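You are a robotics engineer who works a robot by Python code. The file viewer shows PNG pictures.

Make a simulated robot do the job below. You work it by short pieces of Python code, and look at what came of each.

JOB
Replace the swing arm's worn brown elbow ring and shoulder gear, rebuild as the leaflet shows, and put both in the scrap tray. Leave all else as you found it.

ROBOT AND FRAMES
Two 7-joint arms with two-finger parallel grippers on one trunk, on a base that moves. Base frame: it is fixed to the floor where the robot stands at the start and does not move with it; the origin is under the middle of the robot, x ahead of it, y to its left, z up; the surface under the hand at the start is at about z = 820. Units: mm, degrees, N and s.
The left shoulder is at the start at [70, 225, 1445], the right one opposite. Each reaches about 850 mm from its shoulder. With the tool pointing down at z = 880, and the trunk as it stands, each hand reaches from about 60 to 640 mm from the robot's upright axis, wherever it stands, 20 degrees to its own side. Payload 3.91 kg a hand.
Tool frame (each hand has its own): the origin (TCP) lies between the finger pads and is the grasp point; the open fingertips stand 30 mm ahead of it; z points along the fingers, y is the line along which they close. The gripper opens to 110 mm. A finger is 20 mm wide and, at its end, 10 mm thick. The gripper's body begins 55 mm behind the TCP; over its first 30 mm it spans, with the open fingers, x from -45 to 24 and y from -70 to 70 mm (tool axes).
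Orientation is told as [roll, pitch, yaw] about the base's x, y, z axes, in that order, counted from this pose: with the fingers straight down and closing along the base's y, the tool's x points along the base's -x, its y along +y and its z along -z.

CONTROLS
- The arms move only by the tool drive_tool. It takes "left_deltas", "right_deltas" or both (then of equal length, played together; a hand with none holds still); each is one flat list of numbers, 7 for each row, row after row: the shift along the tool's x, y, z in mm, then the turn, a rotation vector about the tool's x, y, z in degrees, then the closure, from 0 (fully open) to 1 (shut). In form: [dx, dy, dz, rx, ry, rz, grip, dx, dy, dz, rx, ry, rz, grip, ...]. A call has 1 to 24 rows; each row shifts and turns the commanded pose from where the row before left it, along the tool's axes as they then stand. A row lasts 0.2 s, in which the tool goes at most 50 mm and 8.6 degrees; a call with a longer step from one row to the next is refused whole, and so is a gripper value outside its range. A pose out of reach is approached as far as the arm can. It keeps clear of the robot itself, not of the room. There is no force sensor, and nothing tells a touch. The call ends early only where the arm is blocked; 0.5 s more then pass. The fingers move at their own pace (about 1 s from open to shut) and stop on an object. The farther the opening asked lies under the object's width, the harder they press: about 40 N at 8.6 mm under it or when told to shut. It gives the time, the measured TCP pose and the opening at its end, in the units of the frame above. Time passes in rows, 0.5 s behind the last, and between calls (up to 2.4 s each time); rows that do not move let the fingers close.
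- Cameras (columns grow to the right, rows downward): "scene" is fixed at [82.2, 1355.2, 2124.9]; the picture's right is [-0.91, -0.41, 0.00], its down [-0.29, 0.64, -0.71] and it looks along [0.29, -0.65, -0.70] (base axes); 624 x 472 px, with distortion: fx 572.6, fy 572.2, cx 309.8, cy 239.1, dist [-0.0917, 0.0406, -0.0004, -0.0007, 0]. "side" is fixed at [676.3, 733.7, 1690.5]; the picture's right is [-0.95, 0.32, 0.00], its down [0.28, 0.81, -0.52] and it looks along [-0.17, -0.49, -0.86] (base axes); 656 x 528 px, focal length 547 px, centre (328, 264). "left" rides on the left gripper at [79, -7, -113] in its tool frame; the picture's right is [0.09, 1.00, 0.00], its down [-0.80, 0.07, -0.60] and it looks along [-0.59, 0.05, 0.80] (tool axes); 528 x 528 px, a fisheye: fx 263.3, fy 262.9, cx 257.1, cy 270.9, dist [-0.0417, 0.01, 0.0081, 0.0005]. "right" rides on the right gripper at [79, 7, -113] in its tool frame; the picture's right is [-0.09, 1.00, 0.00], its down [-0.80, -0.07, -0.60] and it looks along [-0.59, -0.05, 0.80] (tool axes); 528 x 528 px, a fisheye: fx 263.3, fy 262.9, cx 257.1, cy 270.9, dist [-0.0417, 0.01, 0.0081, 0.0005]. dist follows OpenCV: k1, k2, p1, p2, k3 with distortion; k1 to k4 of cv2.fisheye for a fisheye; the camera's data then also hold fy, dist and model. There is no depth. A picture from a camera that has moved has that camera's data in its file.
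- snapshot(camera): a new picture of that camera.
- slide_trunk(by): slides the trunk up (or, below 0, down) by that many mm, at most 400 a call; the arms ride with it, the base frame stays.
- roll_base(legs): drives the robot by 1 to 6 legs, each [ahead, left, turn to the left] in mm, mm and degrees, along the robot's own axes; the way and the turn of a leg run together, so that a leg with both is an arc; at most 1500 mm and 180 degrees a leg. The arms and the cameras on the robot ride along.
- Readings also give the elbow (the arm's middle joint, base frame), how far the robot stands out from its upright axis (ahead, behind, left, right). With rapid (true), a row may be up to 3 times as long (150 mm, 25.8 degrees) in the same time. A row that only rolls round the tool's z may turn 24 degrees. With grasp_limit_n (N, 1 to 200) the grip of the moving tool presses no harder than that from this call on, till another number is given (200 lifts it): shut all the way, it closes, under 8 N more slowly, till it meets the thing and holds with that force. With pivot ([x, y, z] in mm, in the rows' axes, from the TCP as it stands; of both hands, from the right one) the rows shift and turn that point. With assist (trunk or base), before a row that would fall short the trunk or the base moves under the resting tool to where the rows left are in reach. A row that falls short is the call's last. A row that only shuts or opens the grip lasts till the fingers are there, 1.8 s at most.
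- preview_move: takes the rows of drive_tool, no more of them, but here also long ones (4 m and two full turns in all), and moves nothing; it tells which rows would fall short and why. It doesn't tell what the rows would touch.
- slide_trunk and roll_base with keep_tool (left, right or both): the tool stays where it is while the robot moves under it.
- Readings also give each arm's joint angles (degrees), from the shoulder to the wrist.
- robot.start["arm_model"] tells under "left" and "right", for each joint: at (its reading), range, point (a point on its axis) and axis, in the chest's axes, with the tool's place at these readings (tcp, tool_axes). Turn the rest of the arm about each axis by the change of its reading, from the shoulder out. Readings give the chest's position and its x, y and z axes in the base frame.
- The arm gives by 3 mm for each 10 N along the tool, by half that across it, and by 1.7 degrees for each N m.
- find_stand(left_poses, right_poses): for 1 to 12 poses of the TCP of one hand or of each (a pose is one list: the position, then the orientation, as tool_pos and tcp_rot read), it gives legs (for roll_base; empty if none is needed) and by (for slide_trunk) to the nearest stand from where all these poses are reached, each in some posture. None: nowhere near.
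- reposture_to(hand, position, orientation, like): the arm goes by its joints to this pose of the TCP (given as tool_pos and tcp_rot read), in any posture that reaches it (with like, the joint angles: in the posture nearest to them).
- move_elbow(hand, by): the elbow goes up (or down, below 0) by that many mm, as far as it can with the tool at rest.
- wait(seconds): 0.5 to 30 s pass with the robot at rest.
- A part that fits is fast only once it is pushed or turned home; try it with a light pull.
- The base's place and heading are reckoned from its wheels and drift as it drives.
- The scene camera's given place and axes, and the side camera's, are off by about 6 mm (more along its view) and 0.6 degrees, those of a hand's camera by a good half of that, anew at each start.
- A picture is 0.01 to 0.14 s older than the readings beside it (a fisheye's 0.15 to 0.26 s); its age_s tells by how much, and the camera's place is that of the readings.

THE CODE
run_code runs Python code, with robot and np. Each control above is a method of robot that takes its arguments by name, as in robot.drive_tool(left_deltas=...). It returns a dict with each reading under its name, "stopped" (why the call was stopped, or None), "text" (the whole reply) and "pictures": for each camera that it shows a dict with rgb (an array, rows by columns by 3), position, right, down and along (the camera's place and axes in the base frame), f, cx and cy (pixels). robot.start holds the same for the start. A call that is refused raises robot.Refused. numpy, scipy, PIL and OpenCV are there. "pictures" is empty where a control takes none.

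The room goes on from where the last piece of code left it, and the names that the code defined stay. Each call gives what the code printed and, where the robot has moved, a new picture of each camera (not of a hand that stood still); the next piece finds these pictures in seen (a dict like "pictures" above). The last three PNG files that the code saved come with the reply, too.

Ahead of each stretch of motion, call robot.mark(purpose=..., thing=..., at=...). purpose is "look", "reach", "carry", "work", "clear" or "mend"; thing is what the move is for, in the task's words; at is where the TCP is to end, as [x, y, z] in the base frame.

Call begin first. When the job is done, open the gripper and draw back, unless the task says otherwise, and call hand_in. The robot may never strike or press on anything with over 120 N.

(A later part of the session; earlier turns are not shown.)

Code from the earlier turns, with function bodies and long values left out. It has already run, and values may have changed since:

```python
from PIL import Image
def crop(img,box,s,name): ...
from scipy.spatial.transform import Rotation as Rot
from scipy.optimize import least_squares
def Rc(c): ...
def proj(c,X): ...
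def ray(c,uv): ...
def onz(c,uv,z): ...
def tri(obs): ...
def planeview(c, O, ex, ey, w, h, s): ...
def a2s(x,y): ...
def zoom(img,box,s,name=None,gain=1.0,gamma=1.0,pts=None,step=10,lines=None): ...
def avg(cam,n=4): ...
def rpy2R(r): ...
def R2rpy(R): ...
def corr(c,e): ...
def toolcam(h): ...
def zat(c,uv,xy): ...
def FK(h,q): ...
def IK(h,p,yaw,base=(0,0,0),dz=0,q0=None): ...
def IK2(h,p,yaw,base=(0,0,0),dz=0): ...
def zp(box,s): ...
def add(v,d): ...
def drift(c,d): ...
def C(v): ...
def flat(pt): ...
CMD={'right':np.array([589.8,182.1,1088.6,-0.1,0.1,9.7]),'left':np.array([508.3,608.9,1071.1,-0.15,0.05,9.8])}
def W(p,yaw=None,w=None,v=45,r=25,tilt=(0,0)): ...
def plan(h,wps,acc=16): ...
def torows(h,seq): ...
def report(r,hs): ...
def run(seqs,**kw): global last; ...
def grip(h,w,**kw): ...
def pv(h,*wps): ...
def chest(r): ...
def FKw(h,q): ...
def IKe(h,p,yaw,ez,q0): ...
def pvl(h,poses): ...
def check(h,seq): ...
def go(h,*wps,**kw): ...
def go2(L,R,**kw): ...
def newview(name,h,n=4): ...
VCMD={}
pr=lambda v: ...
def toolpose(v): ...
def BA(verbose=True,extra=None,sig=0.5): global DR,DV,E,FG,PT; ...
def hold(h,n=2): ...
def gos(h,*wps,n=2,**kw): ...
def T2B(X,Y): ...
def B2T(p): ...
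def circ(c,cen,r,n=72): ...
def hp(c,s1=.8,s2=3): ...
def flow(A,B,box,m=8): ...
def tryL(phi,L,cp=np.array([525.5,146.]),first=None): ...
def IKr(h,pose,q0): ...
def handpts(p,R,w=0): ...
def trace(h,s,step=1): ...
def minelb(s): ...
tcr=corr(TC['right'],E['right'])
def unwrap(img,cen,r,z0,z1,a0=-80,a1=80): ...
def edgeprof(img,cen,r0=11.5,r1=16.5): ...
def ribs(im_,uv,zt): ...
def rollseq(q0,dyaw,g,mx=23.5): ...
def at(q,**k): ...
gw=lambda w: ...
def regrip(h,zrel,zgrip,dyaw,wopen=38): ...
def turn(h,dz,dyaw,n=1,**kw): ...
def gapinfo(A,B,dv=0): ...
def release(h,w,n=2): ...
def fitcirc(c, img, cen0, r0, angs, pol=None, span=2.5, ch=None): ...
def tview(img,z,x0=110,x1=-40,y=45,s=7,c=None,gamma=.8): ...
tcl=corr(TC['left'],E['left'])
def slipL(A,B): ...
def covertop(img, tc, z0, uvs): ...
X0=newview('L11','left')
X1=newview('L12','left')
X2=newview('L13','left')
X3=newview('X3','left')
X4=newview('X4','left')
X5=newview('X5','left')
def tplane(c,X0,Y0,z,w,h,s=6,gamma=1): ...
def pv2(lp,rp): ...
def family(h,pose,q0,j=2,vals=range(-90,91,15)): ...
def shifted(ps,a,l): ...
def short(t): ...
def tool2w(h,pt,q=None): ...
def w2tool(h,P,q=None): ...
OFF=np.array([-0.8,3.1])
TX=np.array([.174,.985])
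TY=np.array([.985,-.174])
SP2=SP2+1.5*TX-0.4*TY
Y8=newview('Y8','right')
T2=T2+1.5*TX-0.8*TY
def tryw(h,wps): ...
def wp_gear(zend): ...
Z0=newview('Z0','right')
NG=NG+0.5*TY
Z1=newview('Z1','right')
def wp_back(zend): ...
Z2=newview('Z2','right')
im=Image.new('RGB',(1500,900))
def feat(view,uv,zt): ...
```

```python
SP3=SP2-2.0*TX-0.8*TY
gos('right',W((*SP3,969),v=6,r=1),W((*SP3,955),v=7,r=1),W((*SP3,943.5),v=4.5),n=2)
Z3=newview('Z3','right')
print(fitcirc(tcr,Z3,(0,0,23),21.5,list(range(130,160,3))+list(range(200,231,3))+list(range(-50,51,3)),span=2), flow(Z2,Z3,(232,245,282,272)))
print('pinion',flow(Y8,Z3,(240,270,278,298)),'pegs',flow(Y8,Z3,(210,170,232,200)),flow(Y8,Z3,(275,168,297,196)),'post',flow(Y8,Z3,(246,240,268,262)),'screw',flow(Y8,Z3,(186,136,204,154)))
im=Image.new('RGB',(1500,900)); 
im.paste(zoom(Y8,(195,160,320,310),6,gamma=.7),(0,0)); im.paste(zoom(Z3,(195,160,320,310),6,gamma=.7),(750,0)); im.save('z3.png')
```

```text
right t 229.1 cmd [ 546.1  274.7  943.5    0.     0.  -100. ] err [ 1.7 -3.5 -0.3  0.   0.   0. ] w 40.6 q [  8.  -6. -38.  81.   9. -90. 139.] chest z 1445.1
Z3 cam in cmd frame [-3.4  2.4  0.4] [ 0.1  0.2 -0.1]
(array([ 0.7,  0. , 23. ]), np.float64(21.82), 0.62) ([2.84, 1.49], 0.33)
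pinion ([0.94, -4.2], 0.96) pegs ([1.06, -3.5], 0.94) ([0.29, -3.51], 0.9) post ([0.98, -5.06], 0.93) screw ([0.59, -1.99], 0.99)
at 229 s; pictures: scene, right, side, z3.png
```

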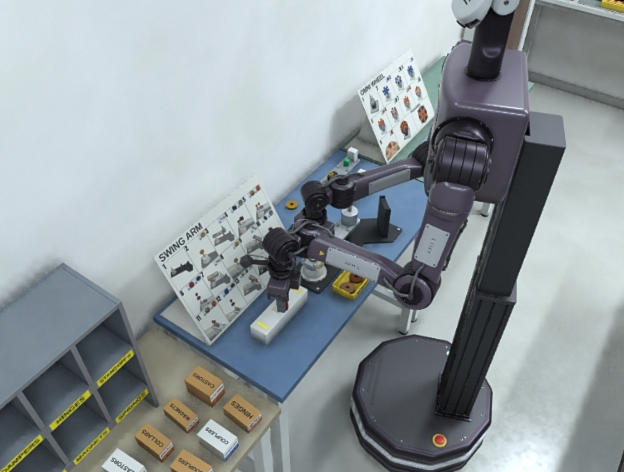

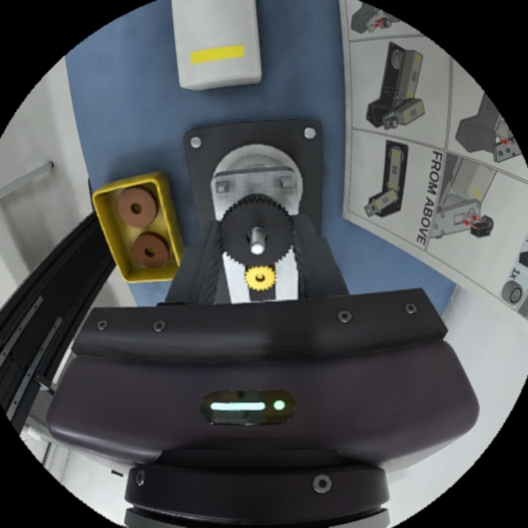

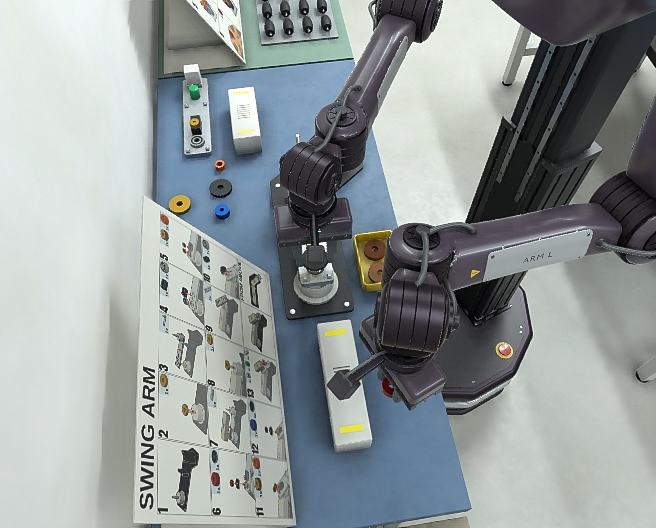

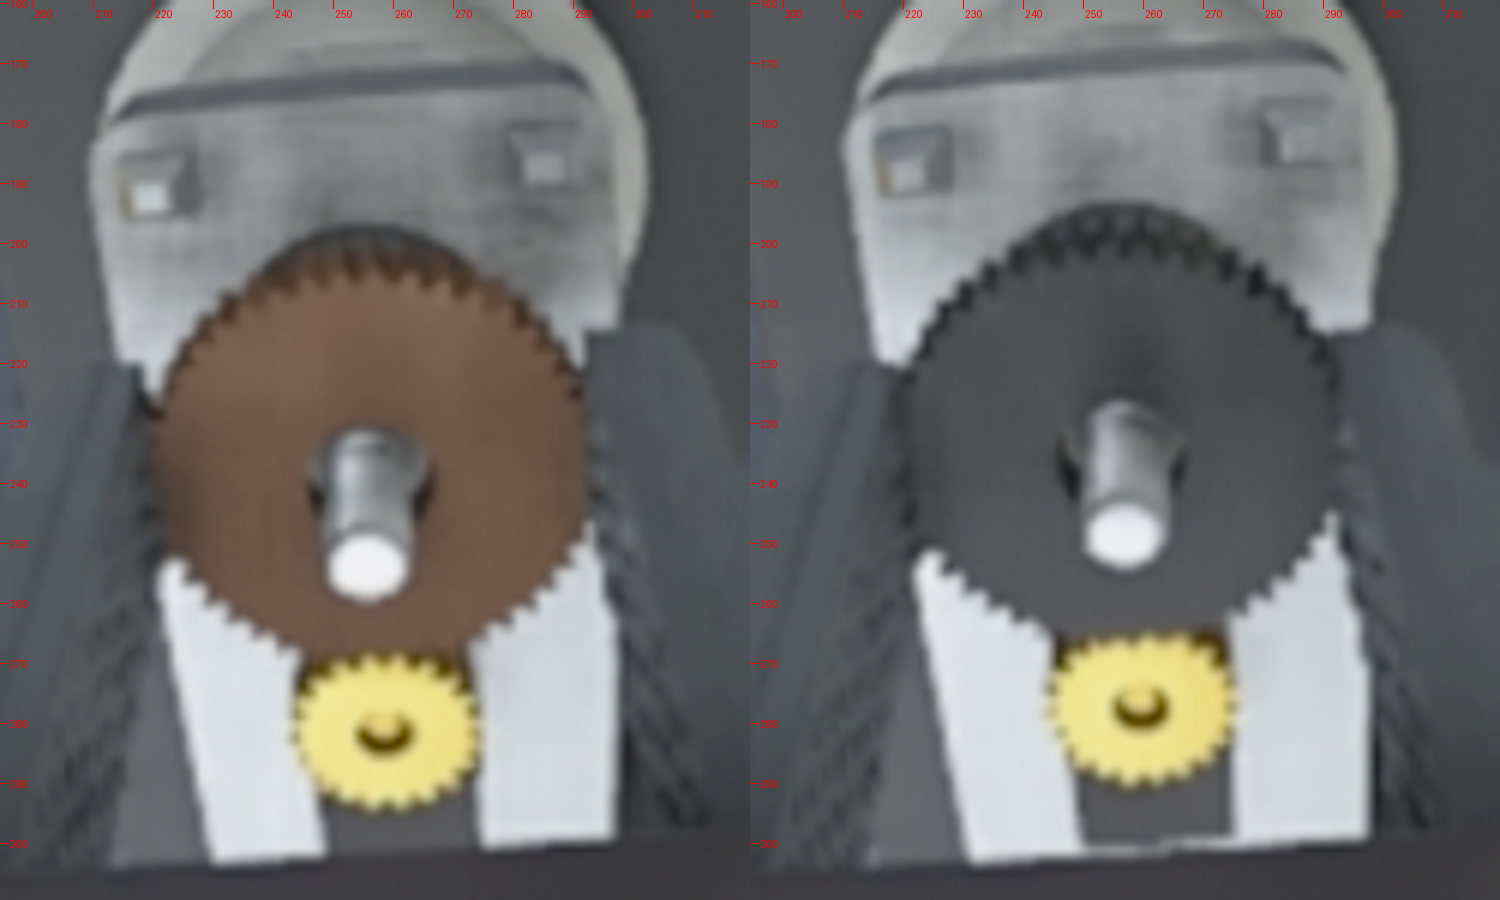

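```python
robot.mark(purpose='work',thing='new dark gear (press home)',at=[*SP3,940])
SP3=SP3+0.5*TX
gos('right',W((*SP3,940),v=3),n=2)
Z4=newview('Z4','right')
print('pinion',flow(Y8,Z4,(240,270,278,298)),'pegs',flow(Y8,Z4,(210,170,232,200)),flow(Y8,Z4,(275,168,297,196)),'post',flow(Y8,Z4,(246,240,268,262)),'screw',flow(Y8,Z4,(186,136,204,154)))
print('gear in hand',flow(Z3,Z4,(222,205,245,225)),flow(Z3,Z4,(270,250,292,266)))
im=Image.new('RGB',(1500,900)); 
im.paste(zoom(Y8,(195,160,320,310),6,gamma=.7),(0,0)); im.paste(zoom(Z4,(195,160,320,310),6,gamma=.7),(750,0)); im.save('z3.png')
```

```text
right t 230.0 cmd [ 546.2  275.2  940.     0.     0.  -100. ] err [ 1.  -2.4  1.8  0.   0.1  0. ] w 40.6 q [  8.  -6. -38.  80.   9. -90. 139.] chest z 1444.8
Z4 cam in cmd frame [-3.8  1.6 -1.5] [ 0.1  0.1 -0.1]
pinion ([1.06, -1.75], 0.97) pegs ([0.49, -2.11], 0.95) ([0.71, -2.26], 0.93) post ([1.13, -2.55], 0.95) screw ([0.14, -1.43], 0.99)
gear in hand ([-0.06, -0.07], 0.99) ([0.03, 0.12], 0.99)
at 230 s; pictures: scene, side, z3.png
```

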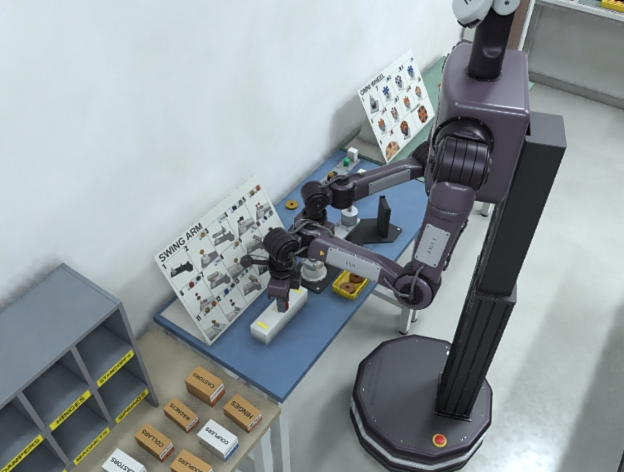

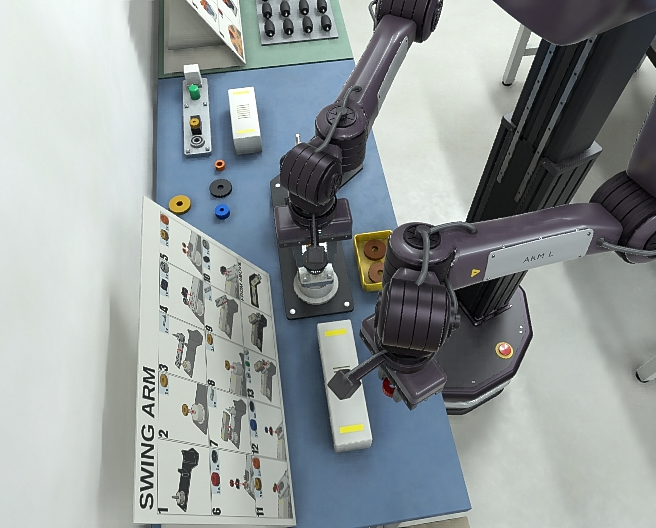

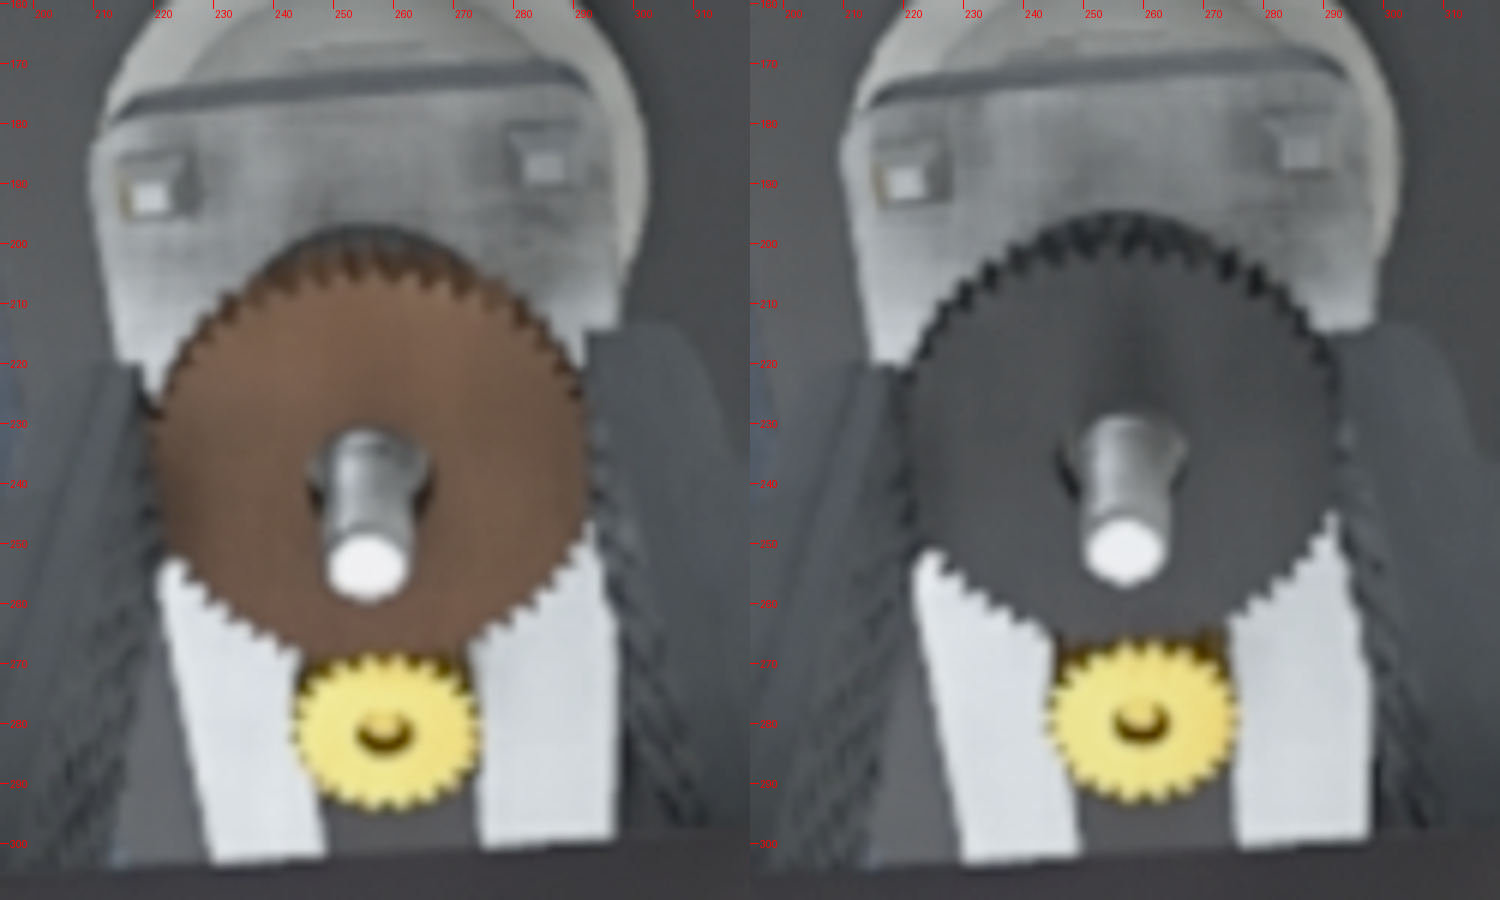

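```python
def check2(sl,sr):
    n=max(len(sl),len(sr)); sl=sl+[sl[-1]]*(n-len(sl)); sr=sr+[sr[-1]]*(n-len(sr))
    idx=np.unique(np.round(np.linspace(0,n-1,min(24,n))).astype(int))
    t=robot.preview_move(left_deltas=torows('left',[sl[i] for i in idx]),right_deltas=torows('right',[sr[i] for i in idx]))['text']
    if 'every row is in reach' not in t: raise RuntimeError('preview: '+t)
robot.mark(purpose='clear',thing='new shoulder gear',at=[*SP3,985])
run({'right':[(at(CMD['right'],z=941.5),1.),(at(CMD['right'],z=941.5),gw(56))]})
NR=np.array([744.9,12.0])+OFF+np.array([0,0.5]); SPL=np.array([548.4,273.8])+OFF
sr=plan('right',[W((*SP3,990),v=30,r=15),W((600,140,1005),yaw=-75,v=45,r=45),W((700,25,975),yaw=-15,v=45,r=35),W((*NR,925),yaw=-10.2,v=35,r=20),W((*NR,880),v=28)])
sl=[(CMD['left'].copy(),1.)]*6+plan('left',[W((*SPL,1003),v=45,r=22),W((*SPL,976),v=20)])
print(len(sl),len(sr)); check2(sl,sr)
robot.mark(purpose='carry',thing='red nut to the shoulder post (right hand reaches for the new ring)',at=[*SPL,976])
run({'left':sl+[sl[-1]],'right':sr+[sr[-1]]})
X6=newview('X6','left'); Z5=newview('Z5','right')
im=Image.new('RGB',(1500,750)); 
im.paste(zoom(X5,(190,150,340,300),5,gamma=.8),(0,0)); im.paste(zoom(X6,(190,150,340,300),5,gamma=.8),(750,0)); im.save('x6.png')
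tview(Z5,879-828,x0=50,x1=-80,y=45,s=7).save('z5.png')
```

```text
right t 230.9 cmd [ 546.2  275.2  941.5    0.     0.  -100. ] err [-0.  -0.3 -2.1  0.  -0.1  0. ] w 56.5 q [  8.  -6. -38.  80.  10. -90. 139.] chest z 1444.5
15 19
left t 236.0 cmd [547.6 276.9 976.    0.    0.  192. ] err [ 1.4 -2.7 -1.9 -0.1 -0.1  0.2] w 24.9 q [  12.    1.  -46.   86.   66. -100.  162.] chest z 1445.3
right t 236.0 cmd [744.1  15.6 880.    0.    0.  -10.2] err [ 1.3 -1.2 -2.3 -0.2  0.  -0.2] w 56.5 q [ 30.   8.  -4.  43. -28. -70.  46.] chest z 1445.3
X6 cam in cmd frame [-0.5  3.6  1.1] [0.1 0.1 0.5]
Z5 cam in cmd frame [-1.6 -0.1  1.1] [-0.1  0.3  0.1]
at 236 s; pictures: scene, right, left, side, x6.png, z5.png
```

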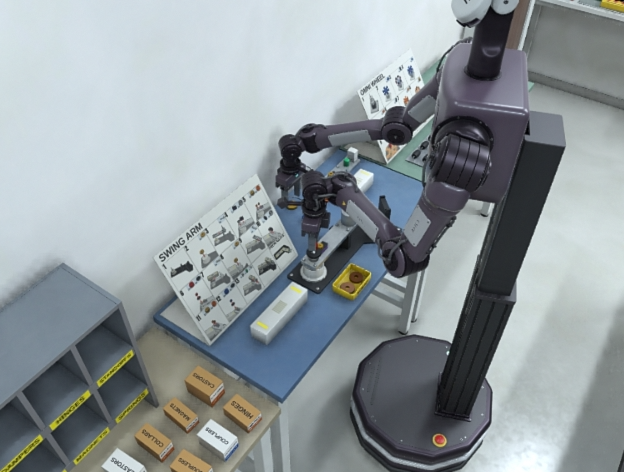

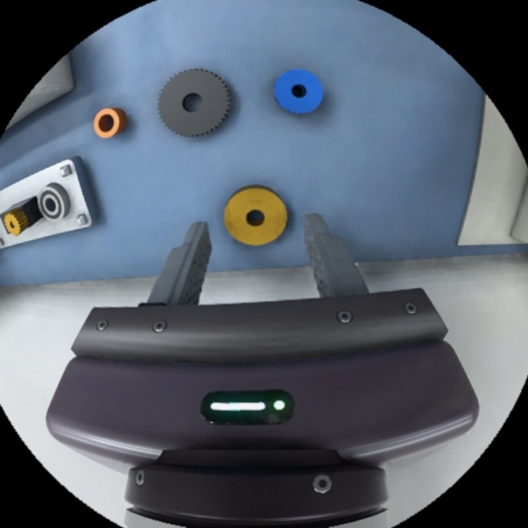

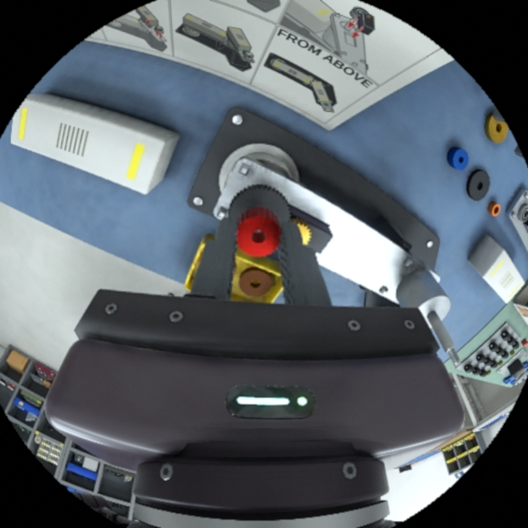

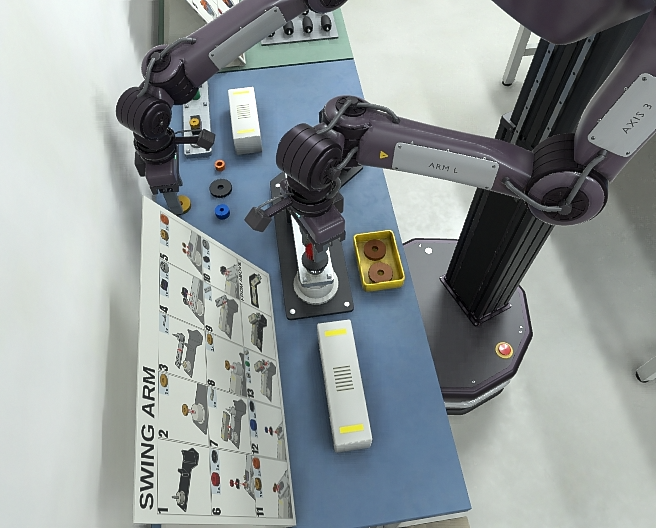

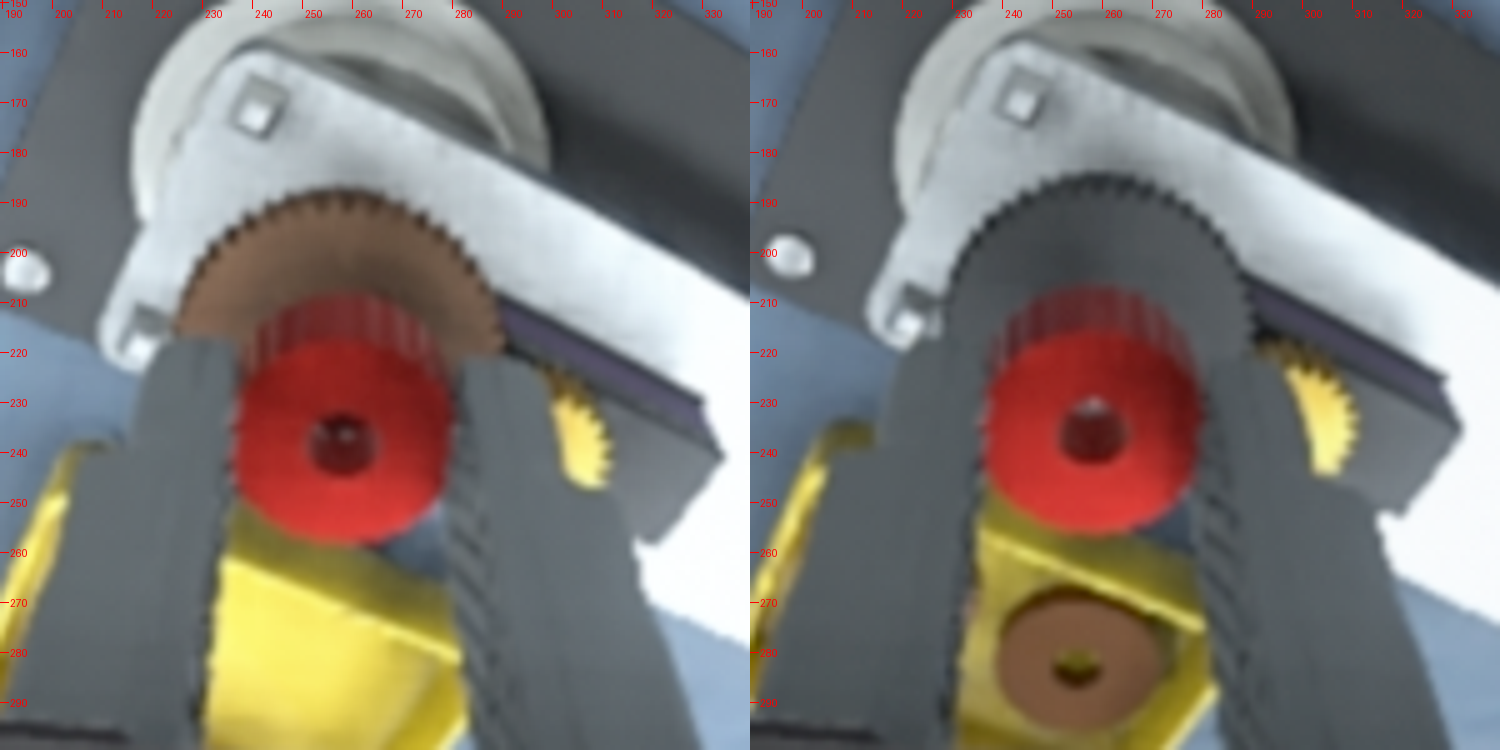

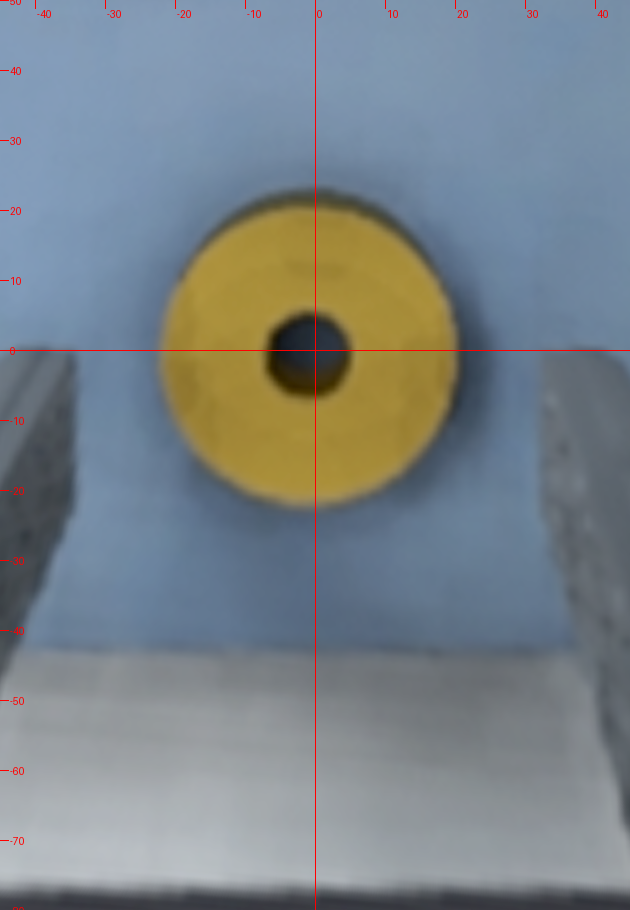

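```python
def regist(c,A,B,feats,m=10,hw=8,rot=False):
    # feats: (u,v,z_tool in A). returns shift of the scene in the tool frame, A -> B
    P_=[];U=[]
    for u,v,z_ in feats:
        d,sc_=flow(A,B,(int(u)-hw,int(v)-hw,int(u)+hw+1,int(v)+hw+1),m=m)
        if sc_>.6: P_.append(onz(c,(u,v),z_)); U.append((u+d[0],v+d[1]))
        print('  ',(u,v),d,sc_)
    P_=np.array(P_);U=np.array(U)
    def f(x):
        Q_=P_.copy()
        if rot: Q_=Q_@Rot.from_euler('z',x[3],degrees=True).as_matrix().T
        return (proj(c,Q_+x[:3])-U).ravel()
    s=least_squares(f,np.zeros(4 if rot else 3),loss='soft_l1',f_scale=.3); print('shift',s.x.round(2),'res',np.abs(s.fun).round(1)); return s.x
fs=[(240,172,50),(216,217,50),(306,232,44),(328,240,56),(256,190,46),(411,268,50),(234,118,136),(193,204,136),(434,246,136)]
regist(tcl,X5,X6,fs,rot=True)
regist(tcl,X4,X6,[(u,v,z_-3.4) for u,v,z_ in fs],rot=True)
print('nut',flow(X5,X6,(238,208,278,228)),flow(X5,X6,(248,230,268,248)),flow(X4,X5,(238,208,278,228)))
for V_ in (X4,X5,X6): print(fitcirc(tcl,V_,(0,0,21),14,list(range(110,251,5)),span=2), fitcirc(tcl,V_,(0,0,21),4.3,list(range(90,271,10)),span=1.5))
print(fitcirc(tcl,X5,(0,0,46),21.5,list(range(-75,76,3)),span=3),fitcirc(tcl,X6,(0,0,56.5),21.5,list(range(-75,76,3)),span=3))
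```

```text
(240, 172) [3.01, -2.07] 0.96
   (216, 217) [3.53, -4.28] 0.92
   (306, 232) [-1.18, -5.26] 0.88
   (328, 240) [-2.06, -5.36] 0.98
   (256, 190) [0.86, -2.79] 0.93
   (411, 268) [-4.84, -5.32] 0.78
   (234, 118) [2.64, 0.67] 0.98
   (193, 204) [2.96, -3.04] 0.98
   (434, 246) [-4.13, -2.65] 0.99
shift [-1.3  1.1 10.8  0.2] res [0.2 0.1 0.1 0.4 0.  0.1 0.1 0.4 0.9 0.4 0.1 0.1 0.3 0.1 0.2 0.2 0.1 0.1]
   (240, 172) [3.08, -2.84] 0.96
   (216, 217) [4.43, -6.06] 0.91
   (306, 232) [-2.09, -7.43] 0.88
   (328, 240) [-3.18, -7.56] 0.96
   (256, 190) [0.82, -3.83] 0.93
   (411, 268) [-6.57, -7.08] 0.77
   (234, 118) [2.81, 0.93] 0.98
   (193, 204) [3.98, -4.0] 0.99
   (434, 246) [-5.43, -4.41] 0.99
shift [-1.7  1.2 14.5  0.1] res [0.  0.1 0.  0.2 0.  0.2 0.1 0.5 0.9 0.5 0.1 0.5 0.3 0.1 0.  0.3 0.1 0.2]
nut ([0.11, -1.43], 0.7) ([-0.29, -0.82], 0.44) ([0.03, -0.05], 0.86)
(array([ 0.1, -0.2, 21. ]), np.float64(12.68), 0.11) (array([ 0.4, -0. , 21. ]), np.float64(3.52), 0.05)
(array([ 0.2, -0.1, 21. ]), np.float64(12.76), 0.1) (array([ 0.4,  0. , 21. ]), np.float64(3.56), 0.04)
(array([-4.1, -0.7, 21. ]), np.float64(11.17), 0.56) (array([-0.7,  0.1, 21. ]), np.float64(3.01), 0.21)
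(array([ 2.2, -0.7, 46. ]), np.float64(21.85), 0.09) (array([ 2.2,  0.6, 56.5]), np.float64(21.21), 0.22)
at 236 s; pictures: none, as the robot has not moved
```

```python
SPL=tool2w('left',(-1.65,1.15,0))[:2]; NR=tool2w('right',(-0.6,-1.0,0))[:2]; print(SPL,NR)
sl=plan('left',[W((*SPL,974),v=4,r=.5),W((*SPL,964),v=4)])
sr=plan('right',[W((*NR,852.5),w=54,v=15)])
robot.mark(purpose='carry',thing='red nut onto the shoulder post',at=[*SPL,964])
check2(sl,sr); run({'left':sl+[sl[-1]],'right':sr})
X7=newview('X7','left'); Z6=newview('Z6','right')
regist(tcl,X5,X7,fs)
print('nut',flow(X5,X7,(238,208,278,228)),flow(X6,X7,(238,208,278,228)))
im=Image.new('RGB',(1500,750)); 
im.paste(zoom(X5,(190,150,340,300),5,gamma=.8),(0,0)); im.paste(zoom(X7,(190,150,340,300),5,gamma=.8),(750,0)); im.save('x6.png')
print(fitcirc(tcr,Z6,(0,0,23),21,list(range(60,301,5)),span=3))
```

```text
[546.2 275.4] [744.5  14.5]
left t 237.6 cmd [546.2 275.4 964.    0.    0.  192. ] err [ 1.8 -3.9 -1.4  0.   0.   0.2] w 24.9 q [ 10.  -2. -44.  84.  66. -96. 160.] chest z 1445.2
right t 237.6 cmd [744.5  14.5 852.5   0.    0.  -10.2] err [ 0.5 -3.2 -2.4  0.3  0.1 -0.2] w 54.7 q [ 33.   8.  -6.  34. -24. -64.  43.] chest z 1445.2
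X7 cam in cmd frame [-0.6  3.2  0.3] [-0.1 -0.1  0.3]
Z6 cam in cmd frame [-1.  -3.2  2.5] [-0.   0.  -0.2]
   (240, 172) [0.59, -0.03] 0.97
   (216, 217) [-0.31, 0.46] 0.98
   (306, 232) [0.47, 0.61] 0.9
   (328, 240) [0.94, 0.79] 0.99
   (256, 190) [-0.9, 0.45] 0.93
   (411, 268) [0.07, 0.74] 0.81
   (234, 118) [0.06, -0.23] 0.99
   (193, 204) [-0.96, 0.08] 0.99
   (434, 246) [-0.06, 1.15] 0.99
shift [ 0.2 -0.  -1.3] res [0.7 0.2 0.  0.1 0.1 0.  0.5 0.2 0.9 0.1 0.6 0.  0.2 0.1 0.7 0.2 0.6 0.8]
nut ([0.04, -1.93], 0.69) ([0.03, -0.07], 0.7)
(array([-1.,  1., 23.]), np.float64(21.22), 0.1)
at 238 s; pictures: scene, right, left, side, x6.png
```

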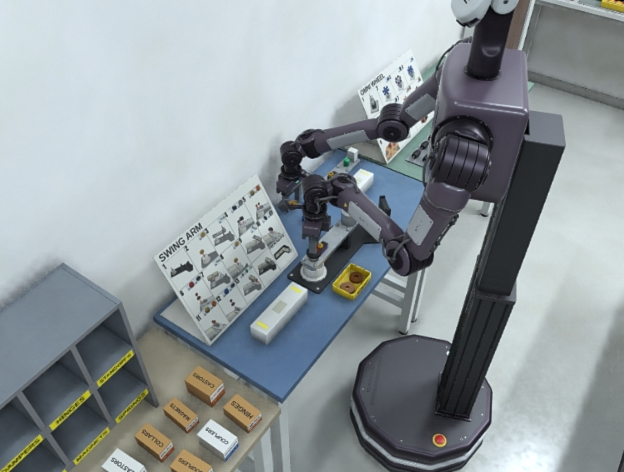

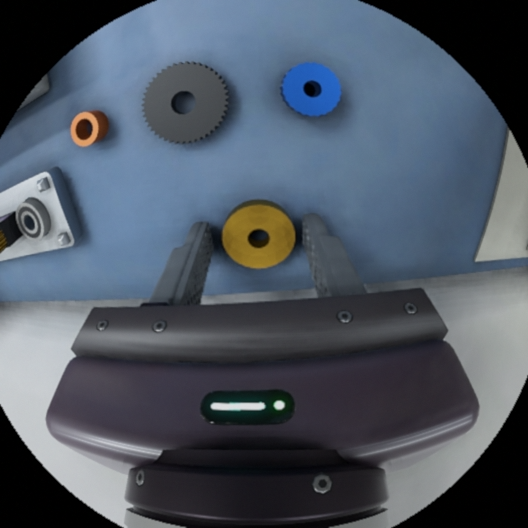

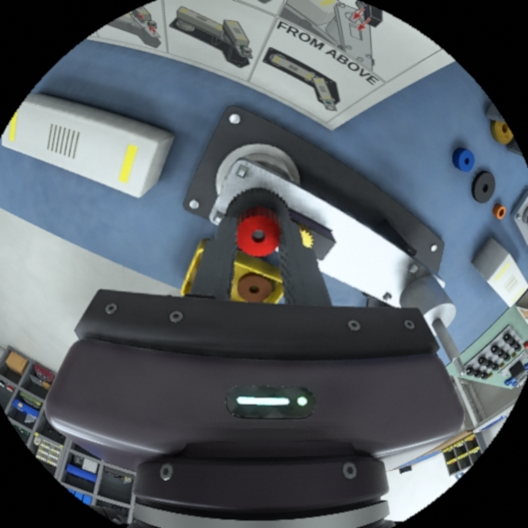

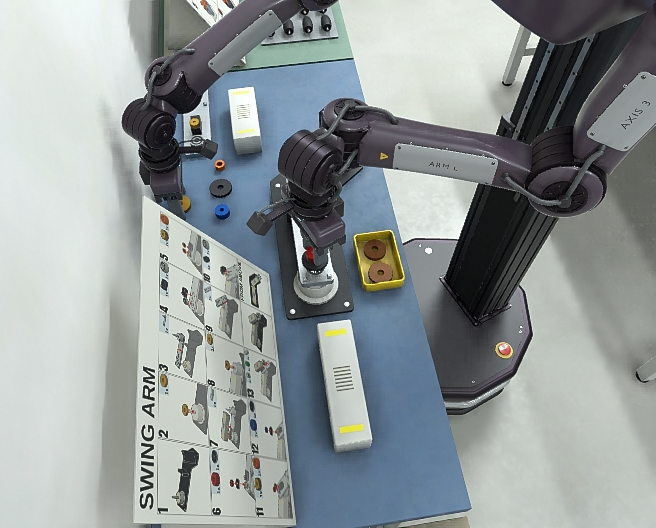

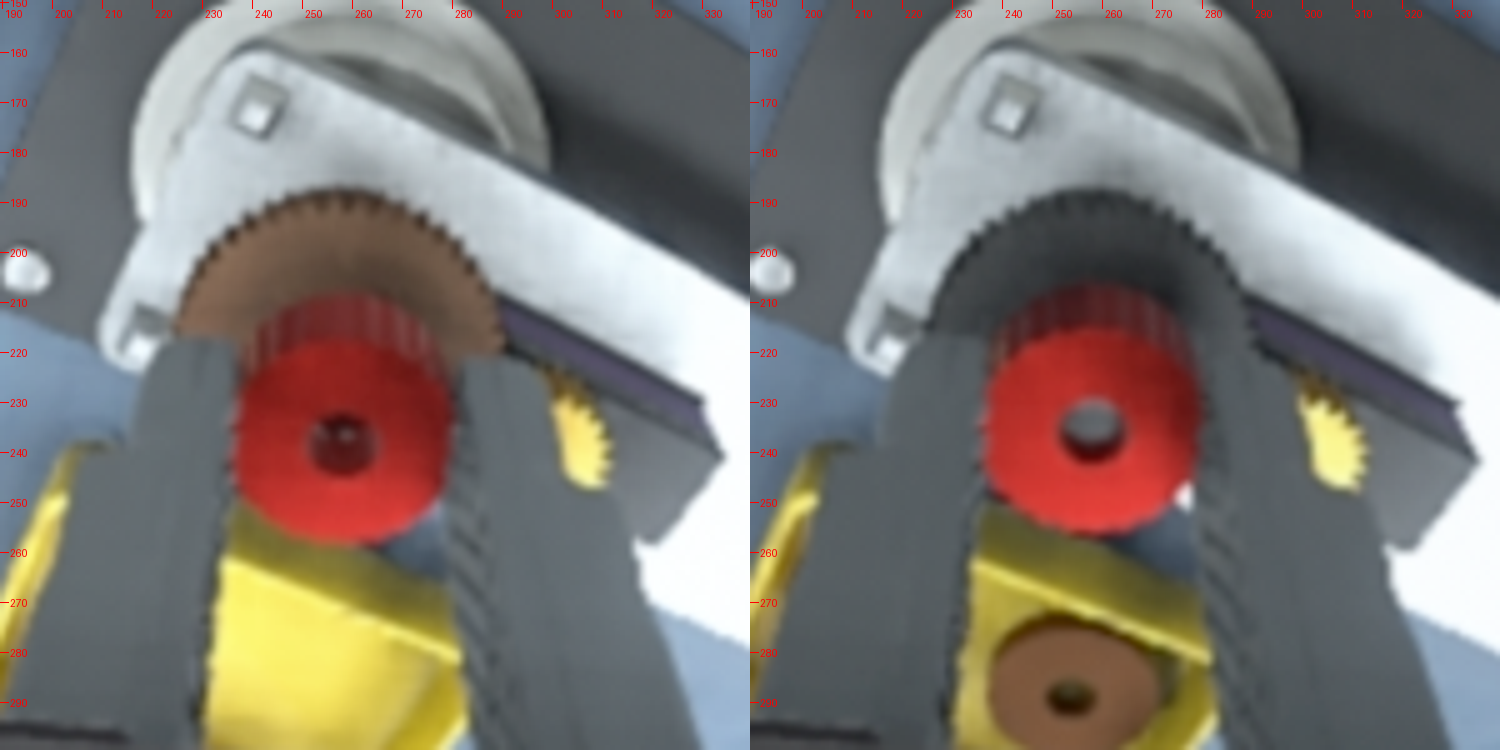

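```python
robot.mark(purpose='work',thing='red nut (screw on)',at=[*SPL,955])
turn('left',-3.7,-405,n=2)
X8=newview('X8','left')
for nm_,V_ in (('X0',X0),('X1',X1),('X2',X2)): print(nm_,VCMD[nm_] if nm_ in VCMD else None)
im=Image.new('RGB',(1500,750)); 
im.paste(zoom(X1,(190,150,340,300),5,gamma=.8),(0,0)); im.paste(zoom(X8,(190,150,340,300),5,gamma=.8),(750,0)); im.save('x8.png')
```

```text
left t 242.0 cmd [ 546.2  275.4  960.3    0.     0.  -213. ] err [ 1.6 -3.2  1.9  0.  -0.2  0.3] w 24.9 q [   8.   -8.  -13.   83.  -69.  -96. -139.] chest z 1445.3
X8 cam in cmd frame [ 2.   1.9 -1.4] [ 0.2 -0.1  0.4]
X0 None
X1 None
X2 None
at 242 s; pictures: scene, left, side, x8.png
```

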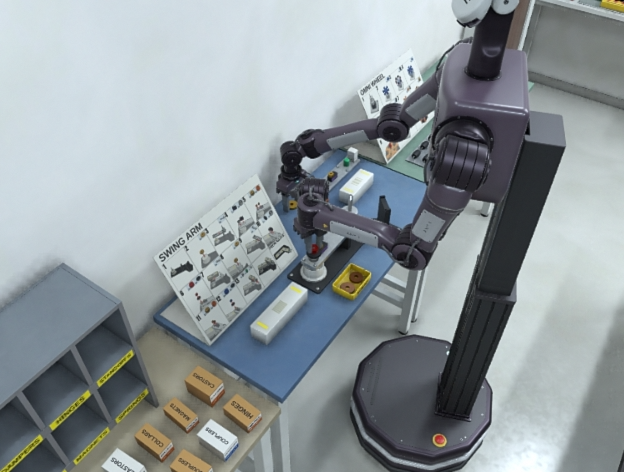

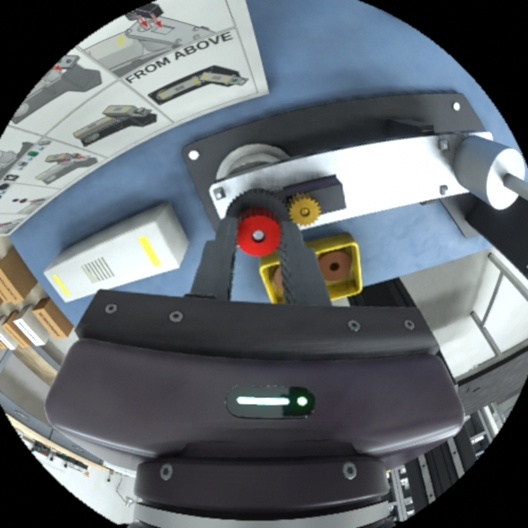

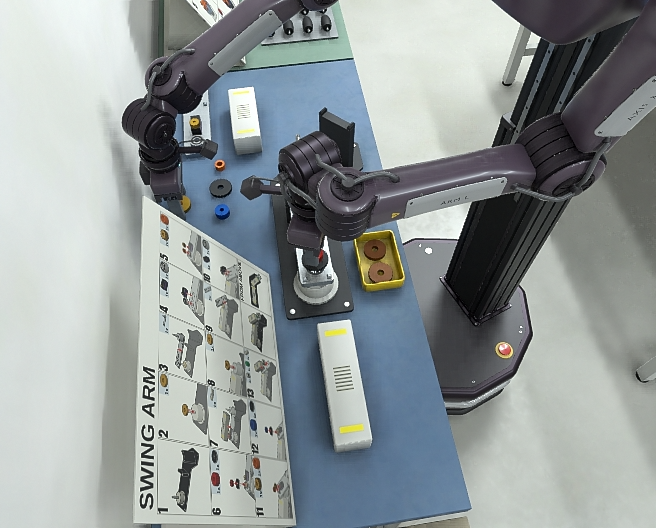

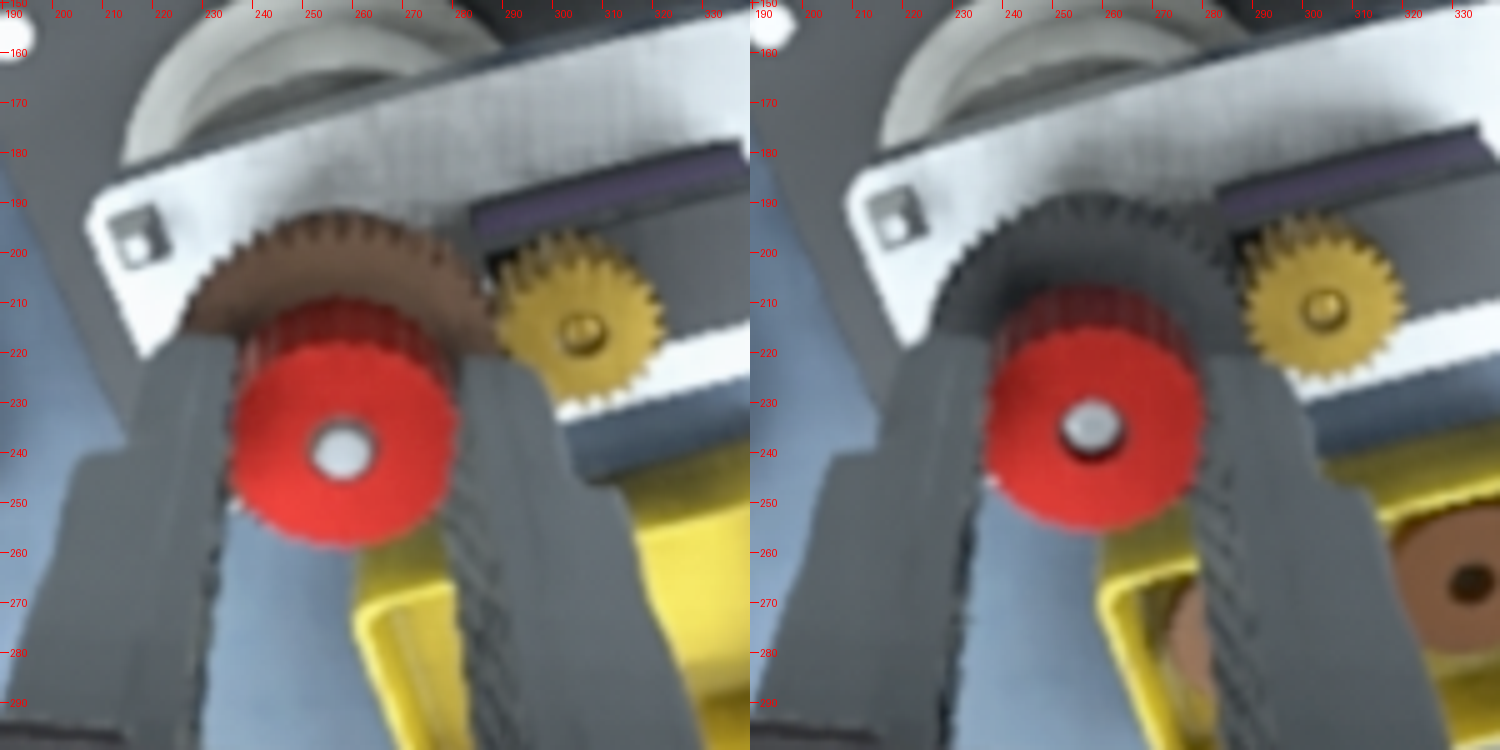

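```python
fs2=[(217,198,39),(305,215,33),(330,184,45),(193,156,125),(456,107,125),(444,148,39),(443,190,39)]
def nutgap(A,B,fs_):
    s=regist(tcl,A,B,fs_)
    d1=flow(A,B,(240,246,276,262)); d2=flow(A,B,(240,206,276,226))
    print('nut px',d1,d2,' -> nut above ref by',round(s[2]+ (d1[0][1]+d2[0][1])/2/1.0 + 1.9*s[0],2))
nutgap(X1,X8,fs2)
print(proj(tcl,[(0,0,21),(0,0,22),(1,0,21)]))
```

```text
(217, 198) [1.6, -4.01] 0.98
   (305, 215) [-1.71, -4.5] 0.92
   (330, 184) [-2.33, -2.87] 0.97
   (193, 156) [2.01, -2.15] 0.99
   (456, 107) [-2.96, -0.25] 1.0
   (444, 148) [-4.53, -1.39] 0.95
   (443, 190) [-3.82, -2.35] 0.99
shift [0.2 0.2 5.8] res [0.  0.5 0.6 0.4 0.5 0.1 0.4 0.7 0.3 0.4 0.  0.7 0.3 0.7]
nut px ([0.19, -3.38], 0.83) ([-0.31, -2.97], 0.7)  -> nut above ref by 3.09
[[258.  240.9]
 [258.  240.1]
 [258.2 239.4]]
at 242 s; pictures: none, as the robot has not moved
```

```python
def holes(vs,name,box=(245,224,271,250),s=9):
    im=Image.new('RGB',(len(vs)*(box[2]-box[0])*s,(box[3]-box[1])*s))
    for i,V_ in enumerate(vs): im.paste(zoom(V_,box,s,gamma=.7,step=5),(i*(box[2]-box[0])*s,0))
    im.save(name)
holes([X1,X2,X3,X4,X7,X8],'holes.png')
fs3=[(240,175,41),(214,222,41),(307,236,35),(330,246,47),(413,272,41),(233,119,127),(191,207,127),(436,249,127)]
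for V_ in (X3,X4,X7):
    s=regist(tcl,X2,V_,fs3); print(flow(X2,V_,(240,246,276,262)),flow(X2,V_,(240,206,276,226)))
```

```text
(240, 175) [0.69, -1.01] 0.96
   (214, 222) [0.87, -1.96] 0.98
   (307, 236) [-0.77, -2.12] 0.93
   (330, 246) [-1.38, -2.03] 0.99
   (413, 272) [-2.01, -1.28] 0.93
   (233, 119) [0.97, 0.1] 1.0
   (191, 207) [0.98, -1.25] 0.99
   (436, 249) [-1.54, -0.52] 0.99
shift [-0.4  0.1  3.7] res [0.1 0.1 0.1 0.1 0.  0.  0.3 0.1 0.1 0.9 0.5 0.1 0.  0.2 0.1 0.7]
([0.38, -1.08], 0.84) ([-0.18, -0.59], 0.8)
   (240, 175) [0.5, -1.89] 0.96
   (214, 222) [1.02, -2.97] 0.98
   (307, 236) [-1.21, -3.44] 0.93
   (330, 246) [-1.68, -2.84] 0.98
   (413, 272) [-1.87, -2.21] 0.91
   (233, 119) [1.21, -0.57] 0.99
   (191, 207) [1.65, -2.2] 0.99
   (436, 249) [-0.94, -1.13] 1.0
shift [0.2 0.1 4. ] res [0.  0.1 0.  0.1 0.4 0.3 0.6 0.2 0.  0.8 0.7 0.2 0.7 0.5 0.5 0.6]
([0.88, -1.6], 0.76) ([-0.22, -0.76], 0.71)
   (240, 175) [1.14, -2.85] 0.97
   (214, 222) [1.58, -4.33] 0.96
   (307, 236) [-1.41, -5.11] 0.88
   (330, 246) [-2.02, -4.52] 0.99
   (413, 272) [-3.0, -3.66] 0.83
   (233, 119) [1.42, -0.56] 0.99
   (191, 207) [1.74, -3.08] 0.98
   (436, 249) [-2.29, -1.75] 0.99
shift [0.1 0.2 6.5] res [0.1 0.  0.1 0.  0.2 0.3 0.3 0.1 0.  1.  0.5 0.1 0.1 0.6 0.  1. ]
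([0.46, -3.65], 0.74) ([-0.18, -2.93], 0.56)
at 242 s; pictures: holes.png
```

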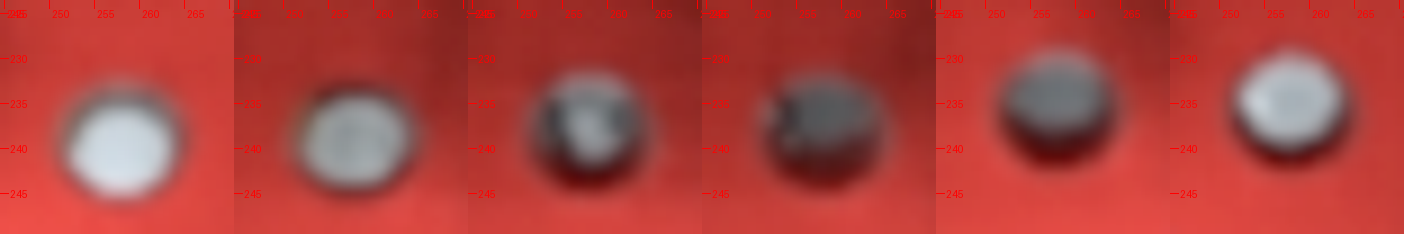

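```python
regrip('left',960.3,957.5,405)
turn('left',-1.5,-405,n=2)
X9=newview('X9','left'); nutgap(X1,X9,fs2)
holes([X1,X2,X8,X9],'holes.png')
```

```text
left t 247.8 cmd [546.2 275.4 957.5   0.    0.  192. ] err [ 1.4 -3.8  0.  -0.3 -0.4  0.1] w 24.9 q [ 11.  -4. -44.  81.  74. -95. 152.] chest z 1445.3
left t 252.3 cmd [ 546.2  275.4  956.     0.     0.  -213. ] err [ 0.7 -3.  -1.6  0.1 -0.2 -0.1] w 24.9 q [   8.   -6.  -15.   82.  -70.  -94. -137.] chest z 1445.3
X9 cam in cmd frame [2.4 1.6 0. ] [ 0. -0.  0.]
   (217, 198) [0.25, -1.05] 0.99
   (305, 215) [-0.3, -1.0] 0.96
   (330, 184) [-0.17, -0.84] 0.98
   (193, 156) [0.26, -0.66] 0.99
   (456, 107) [-0.11, -0.39] 1.0
   (444, 148) [-0.94, -0.36] 0.96
   (443, 190) [-0.24, -0.52] 0.99
shift [0.3 0.  0.8] res [0.  0.2 0.2 0.  0.  0.  0.  0.2 0.3 0.1 0.4 0.3 0.2 0.2]
nut px ([0.01, 0.81], 0.89) ([0.02, 0.35], 0.92)  -> nut above ref by 1.94
at 252 s; pictures: scene, left, side, holes.png
```

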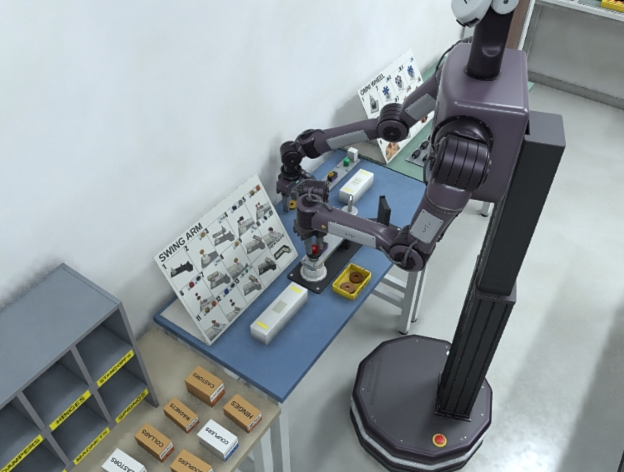

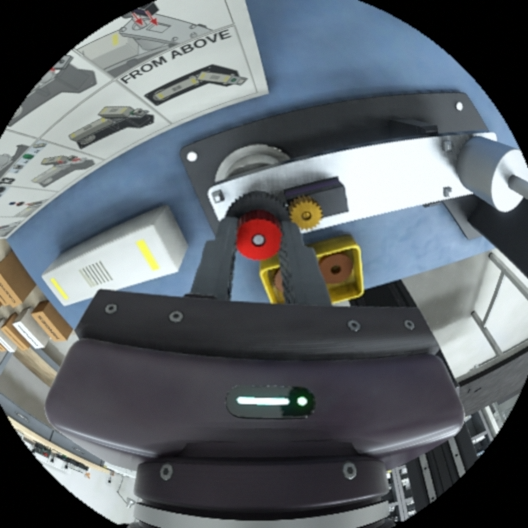

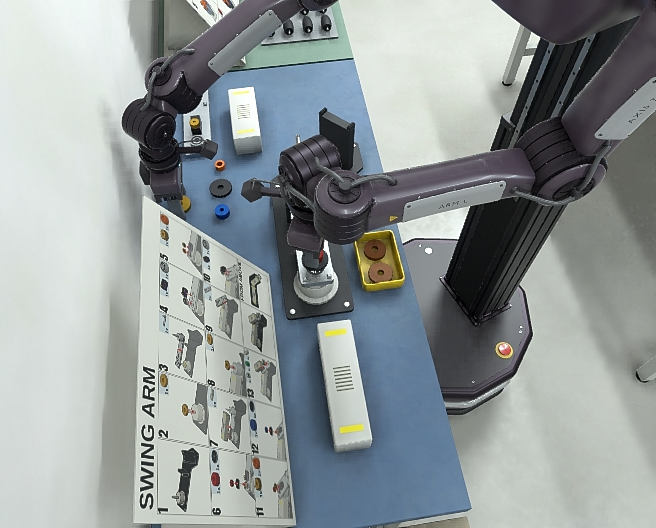

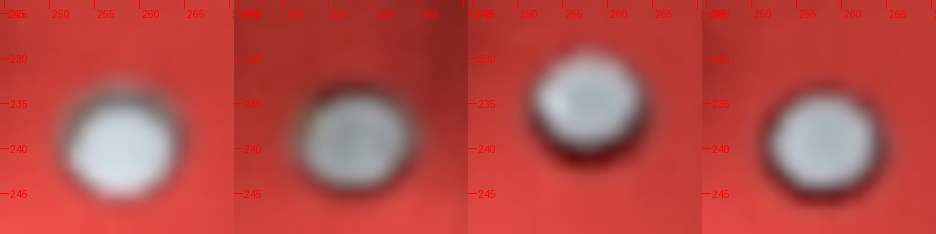

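```python
regrip('left',956,956.3,405)
turn('left',-1.1,-405,n=2)
X10=newview('X10','left'); nutgap(X1,X10,fs2)
holes([X1,X2,X9,X10],'holes.png')
```

```text
left t 258.1 cmd [546.2 275.4 956.3   0.    0.  192. ] err [ 0.8 -3.4 -1.4 -0.1 -0.2  0.4] w 24.9 q [ 11.  -4. -43.  80.  74. -95. 152.] chest z 1445.3
left t 262.6 cmd [ 546.2  275.4  955.2    0.     0.  -213. ] err [ 2.  -3.1  0.5 -0.2  0.1  0.2] w 24.9 q [   9.   -6.  -15.   82.  -70.  -94. -136.] chest z 1444.6
X10 cam in cmd frame [2.  1.8 1.5] [-0.1  0.   0.4]
   (217, 198) [0.23, -0.48] 0.99
   (305, 215) [0.02, 0.12] 0.96
   (330, 184) [0.27, 0.1] 0.98
   (193, 156) [0.43, -0.43] 0.99
   (456, 107) [0.66, 0.71] 0.99
   (444, 148) [0.07, 0.62] 0.96
   (443, 190) [0.27, 0.71] 0.99
shift [-0.1  0.2 -0. ] res [0.1 0.6 0.3 0.1 0.  0.1 0.2 0.5 0.5 0.6 0.1 0.4 0.1 0.5]
nut px ([-0.02, 0.49], 0.97) ([-0.03, 0.25], 0.9)  -> nut above ref by 0.19
at 263 s; pictures: scene, side, holes.png
```

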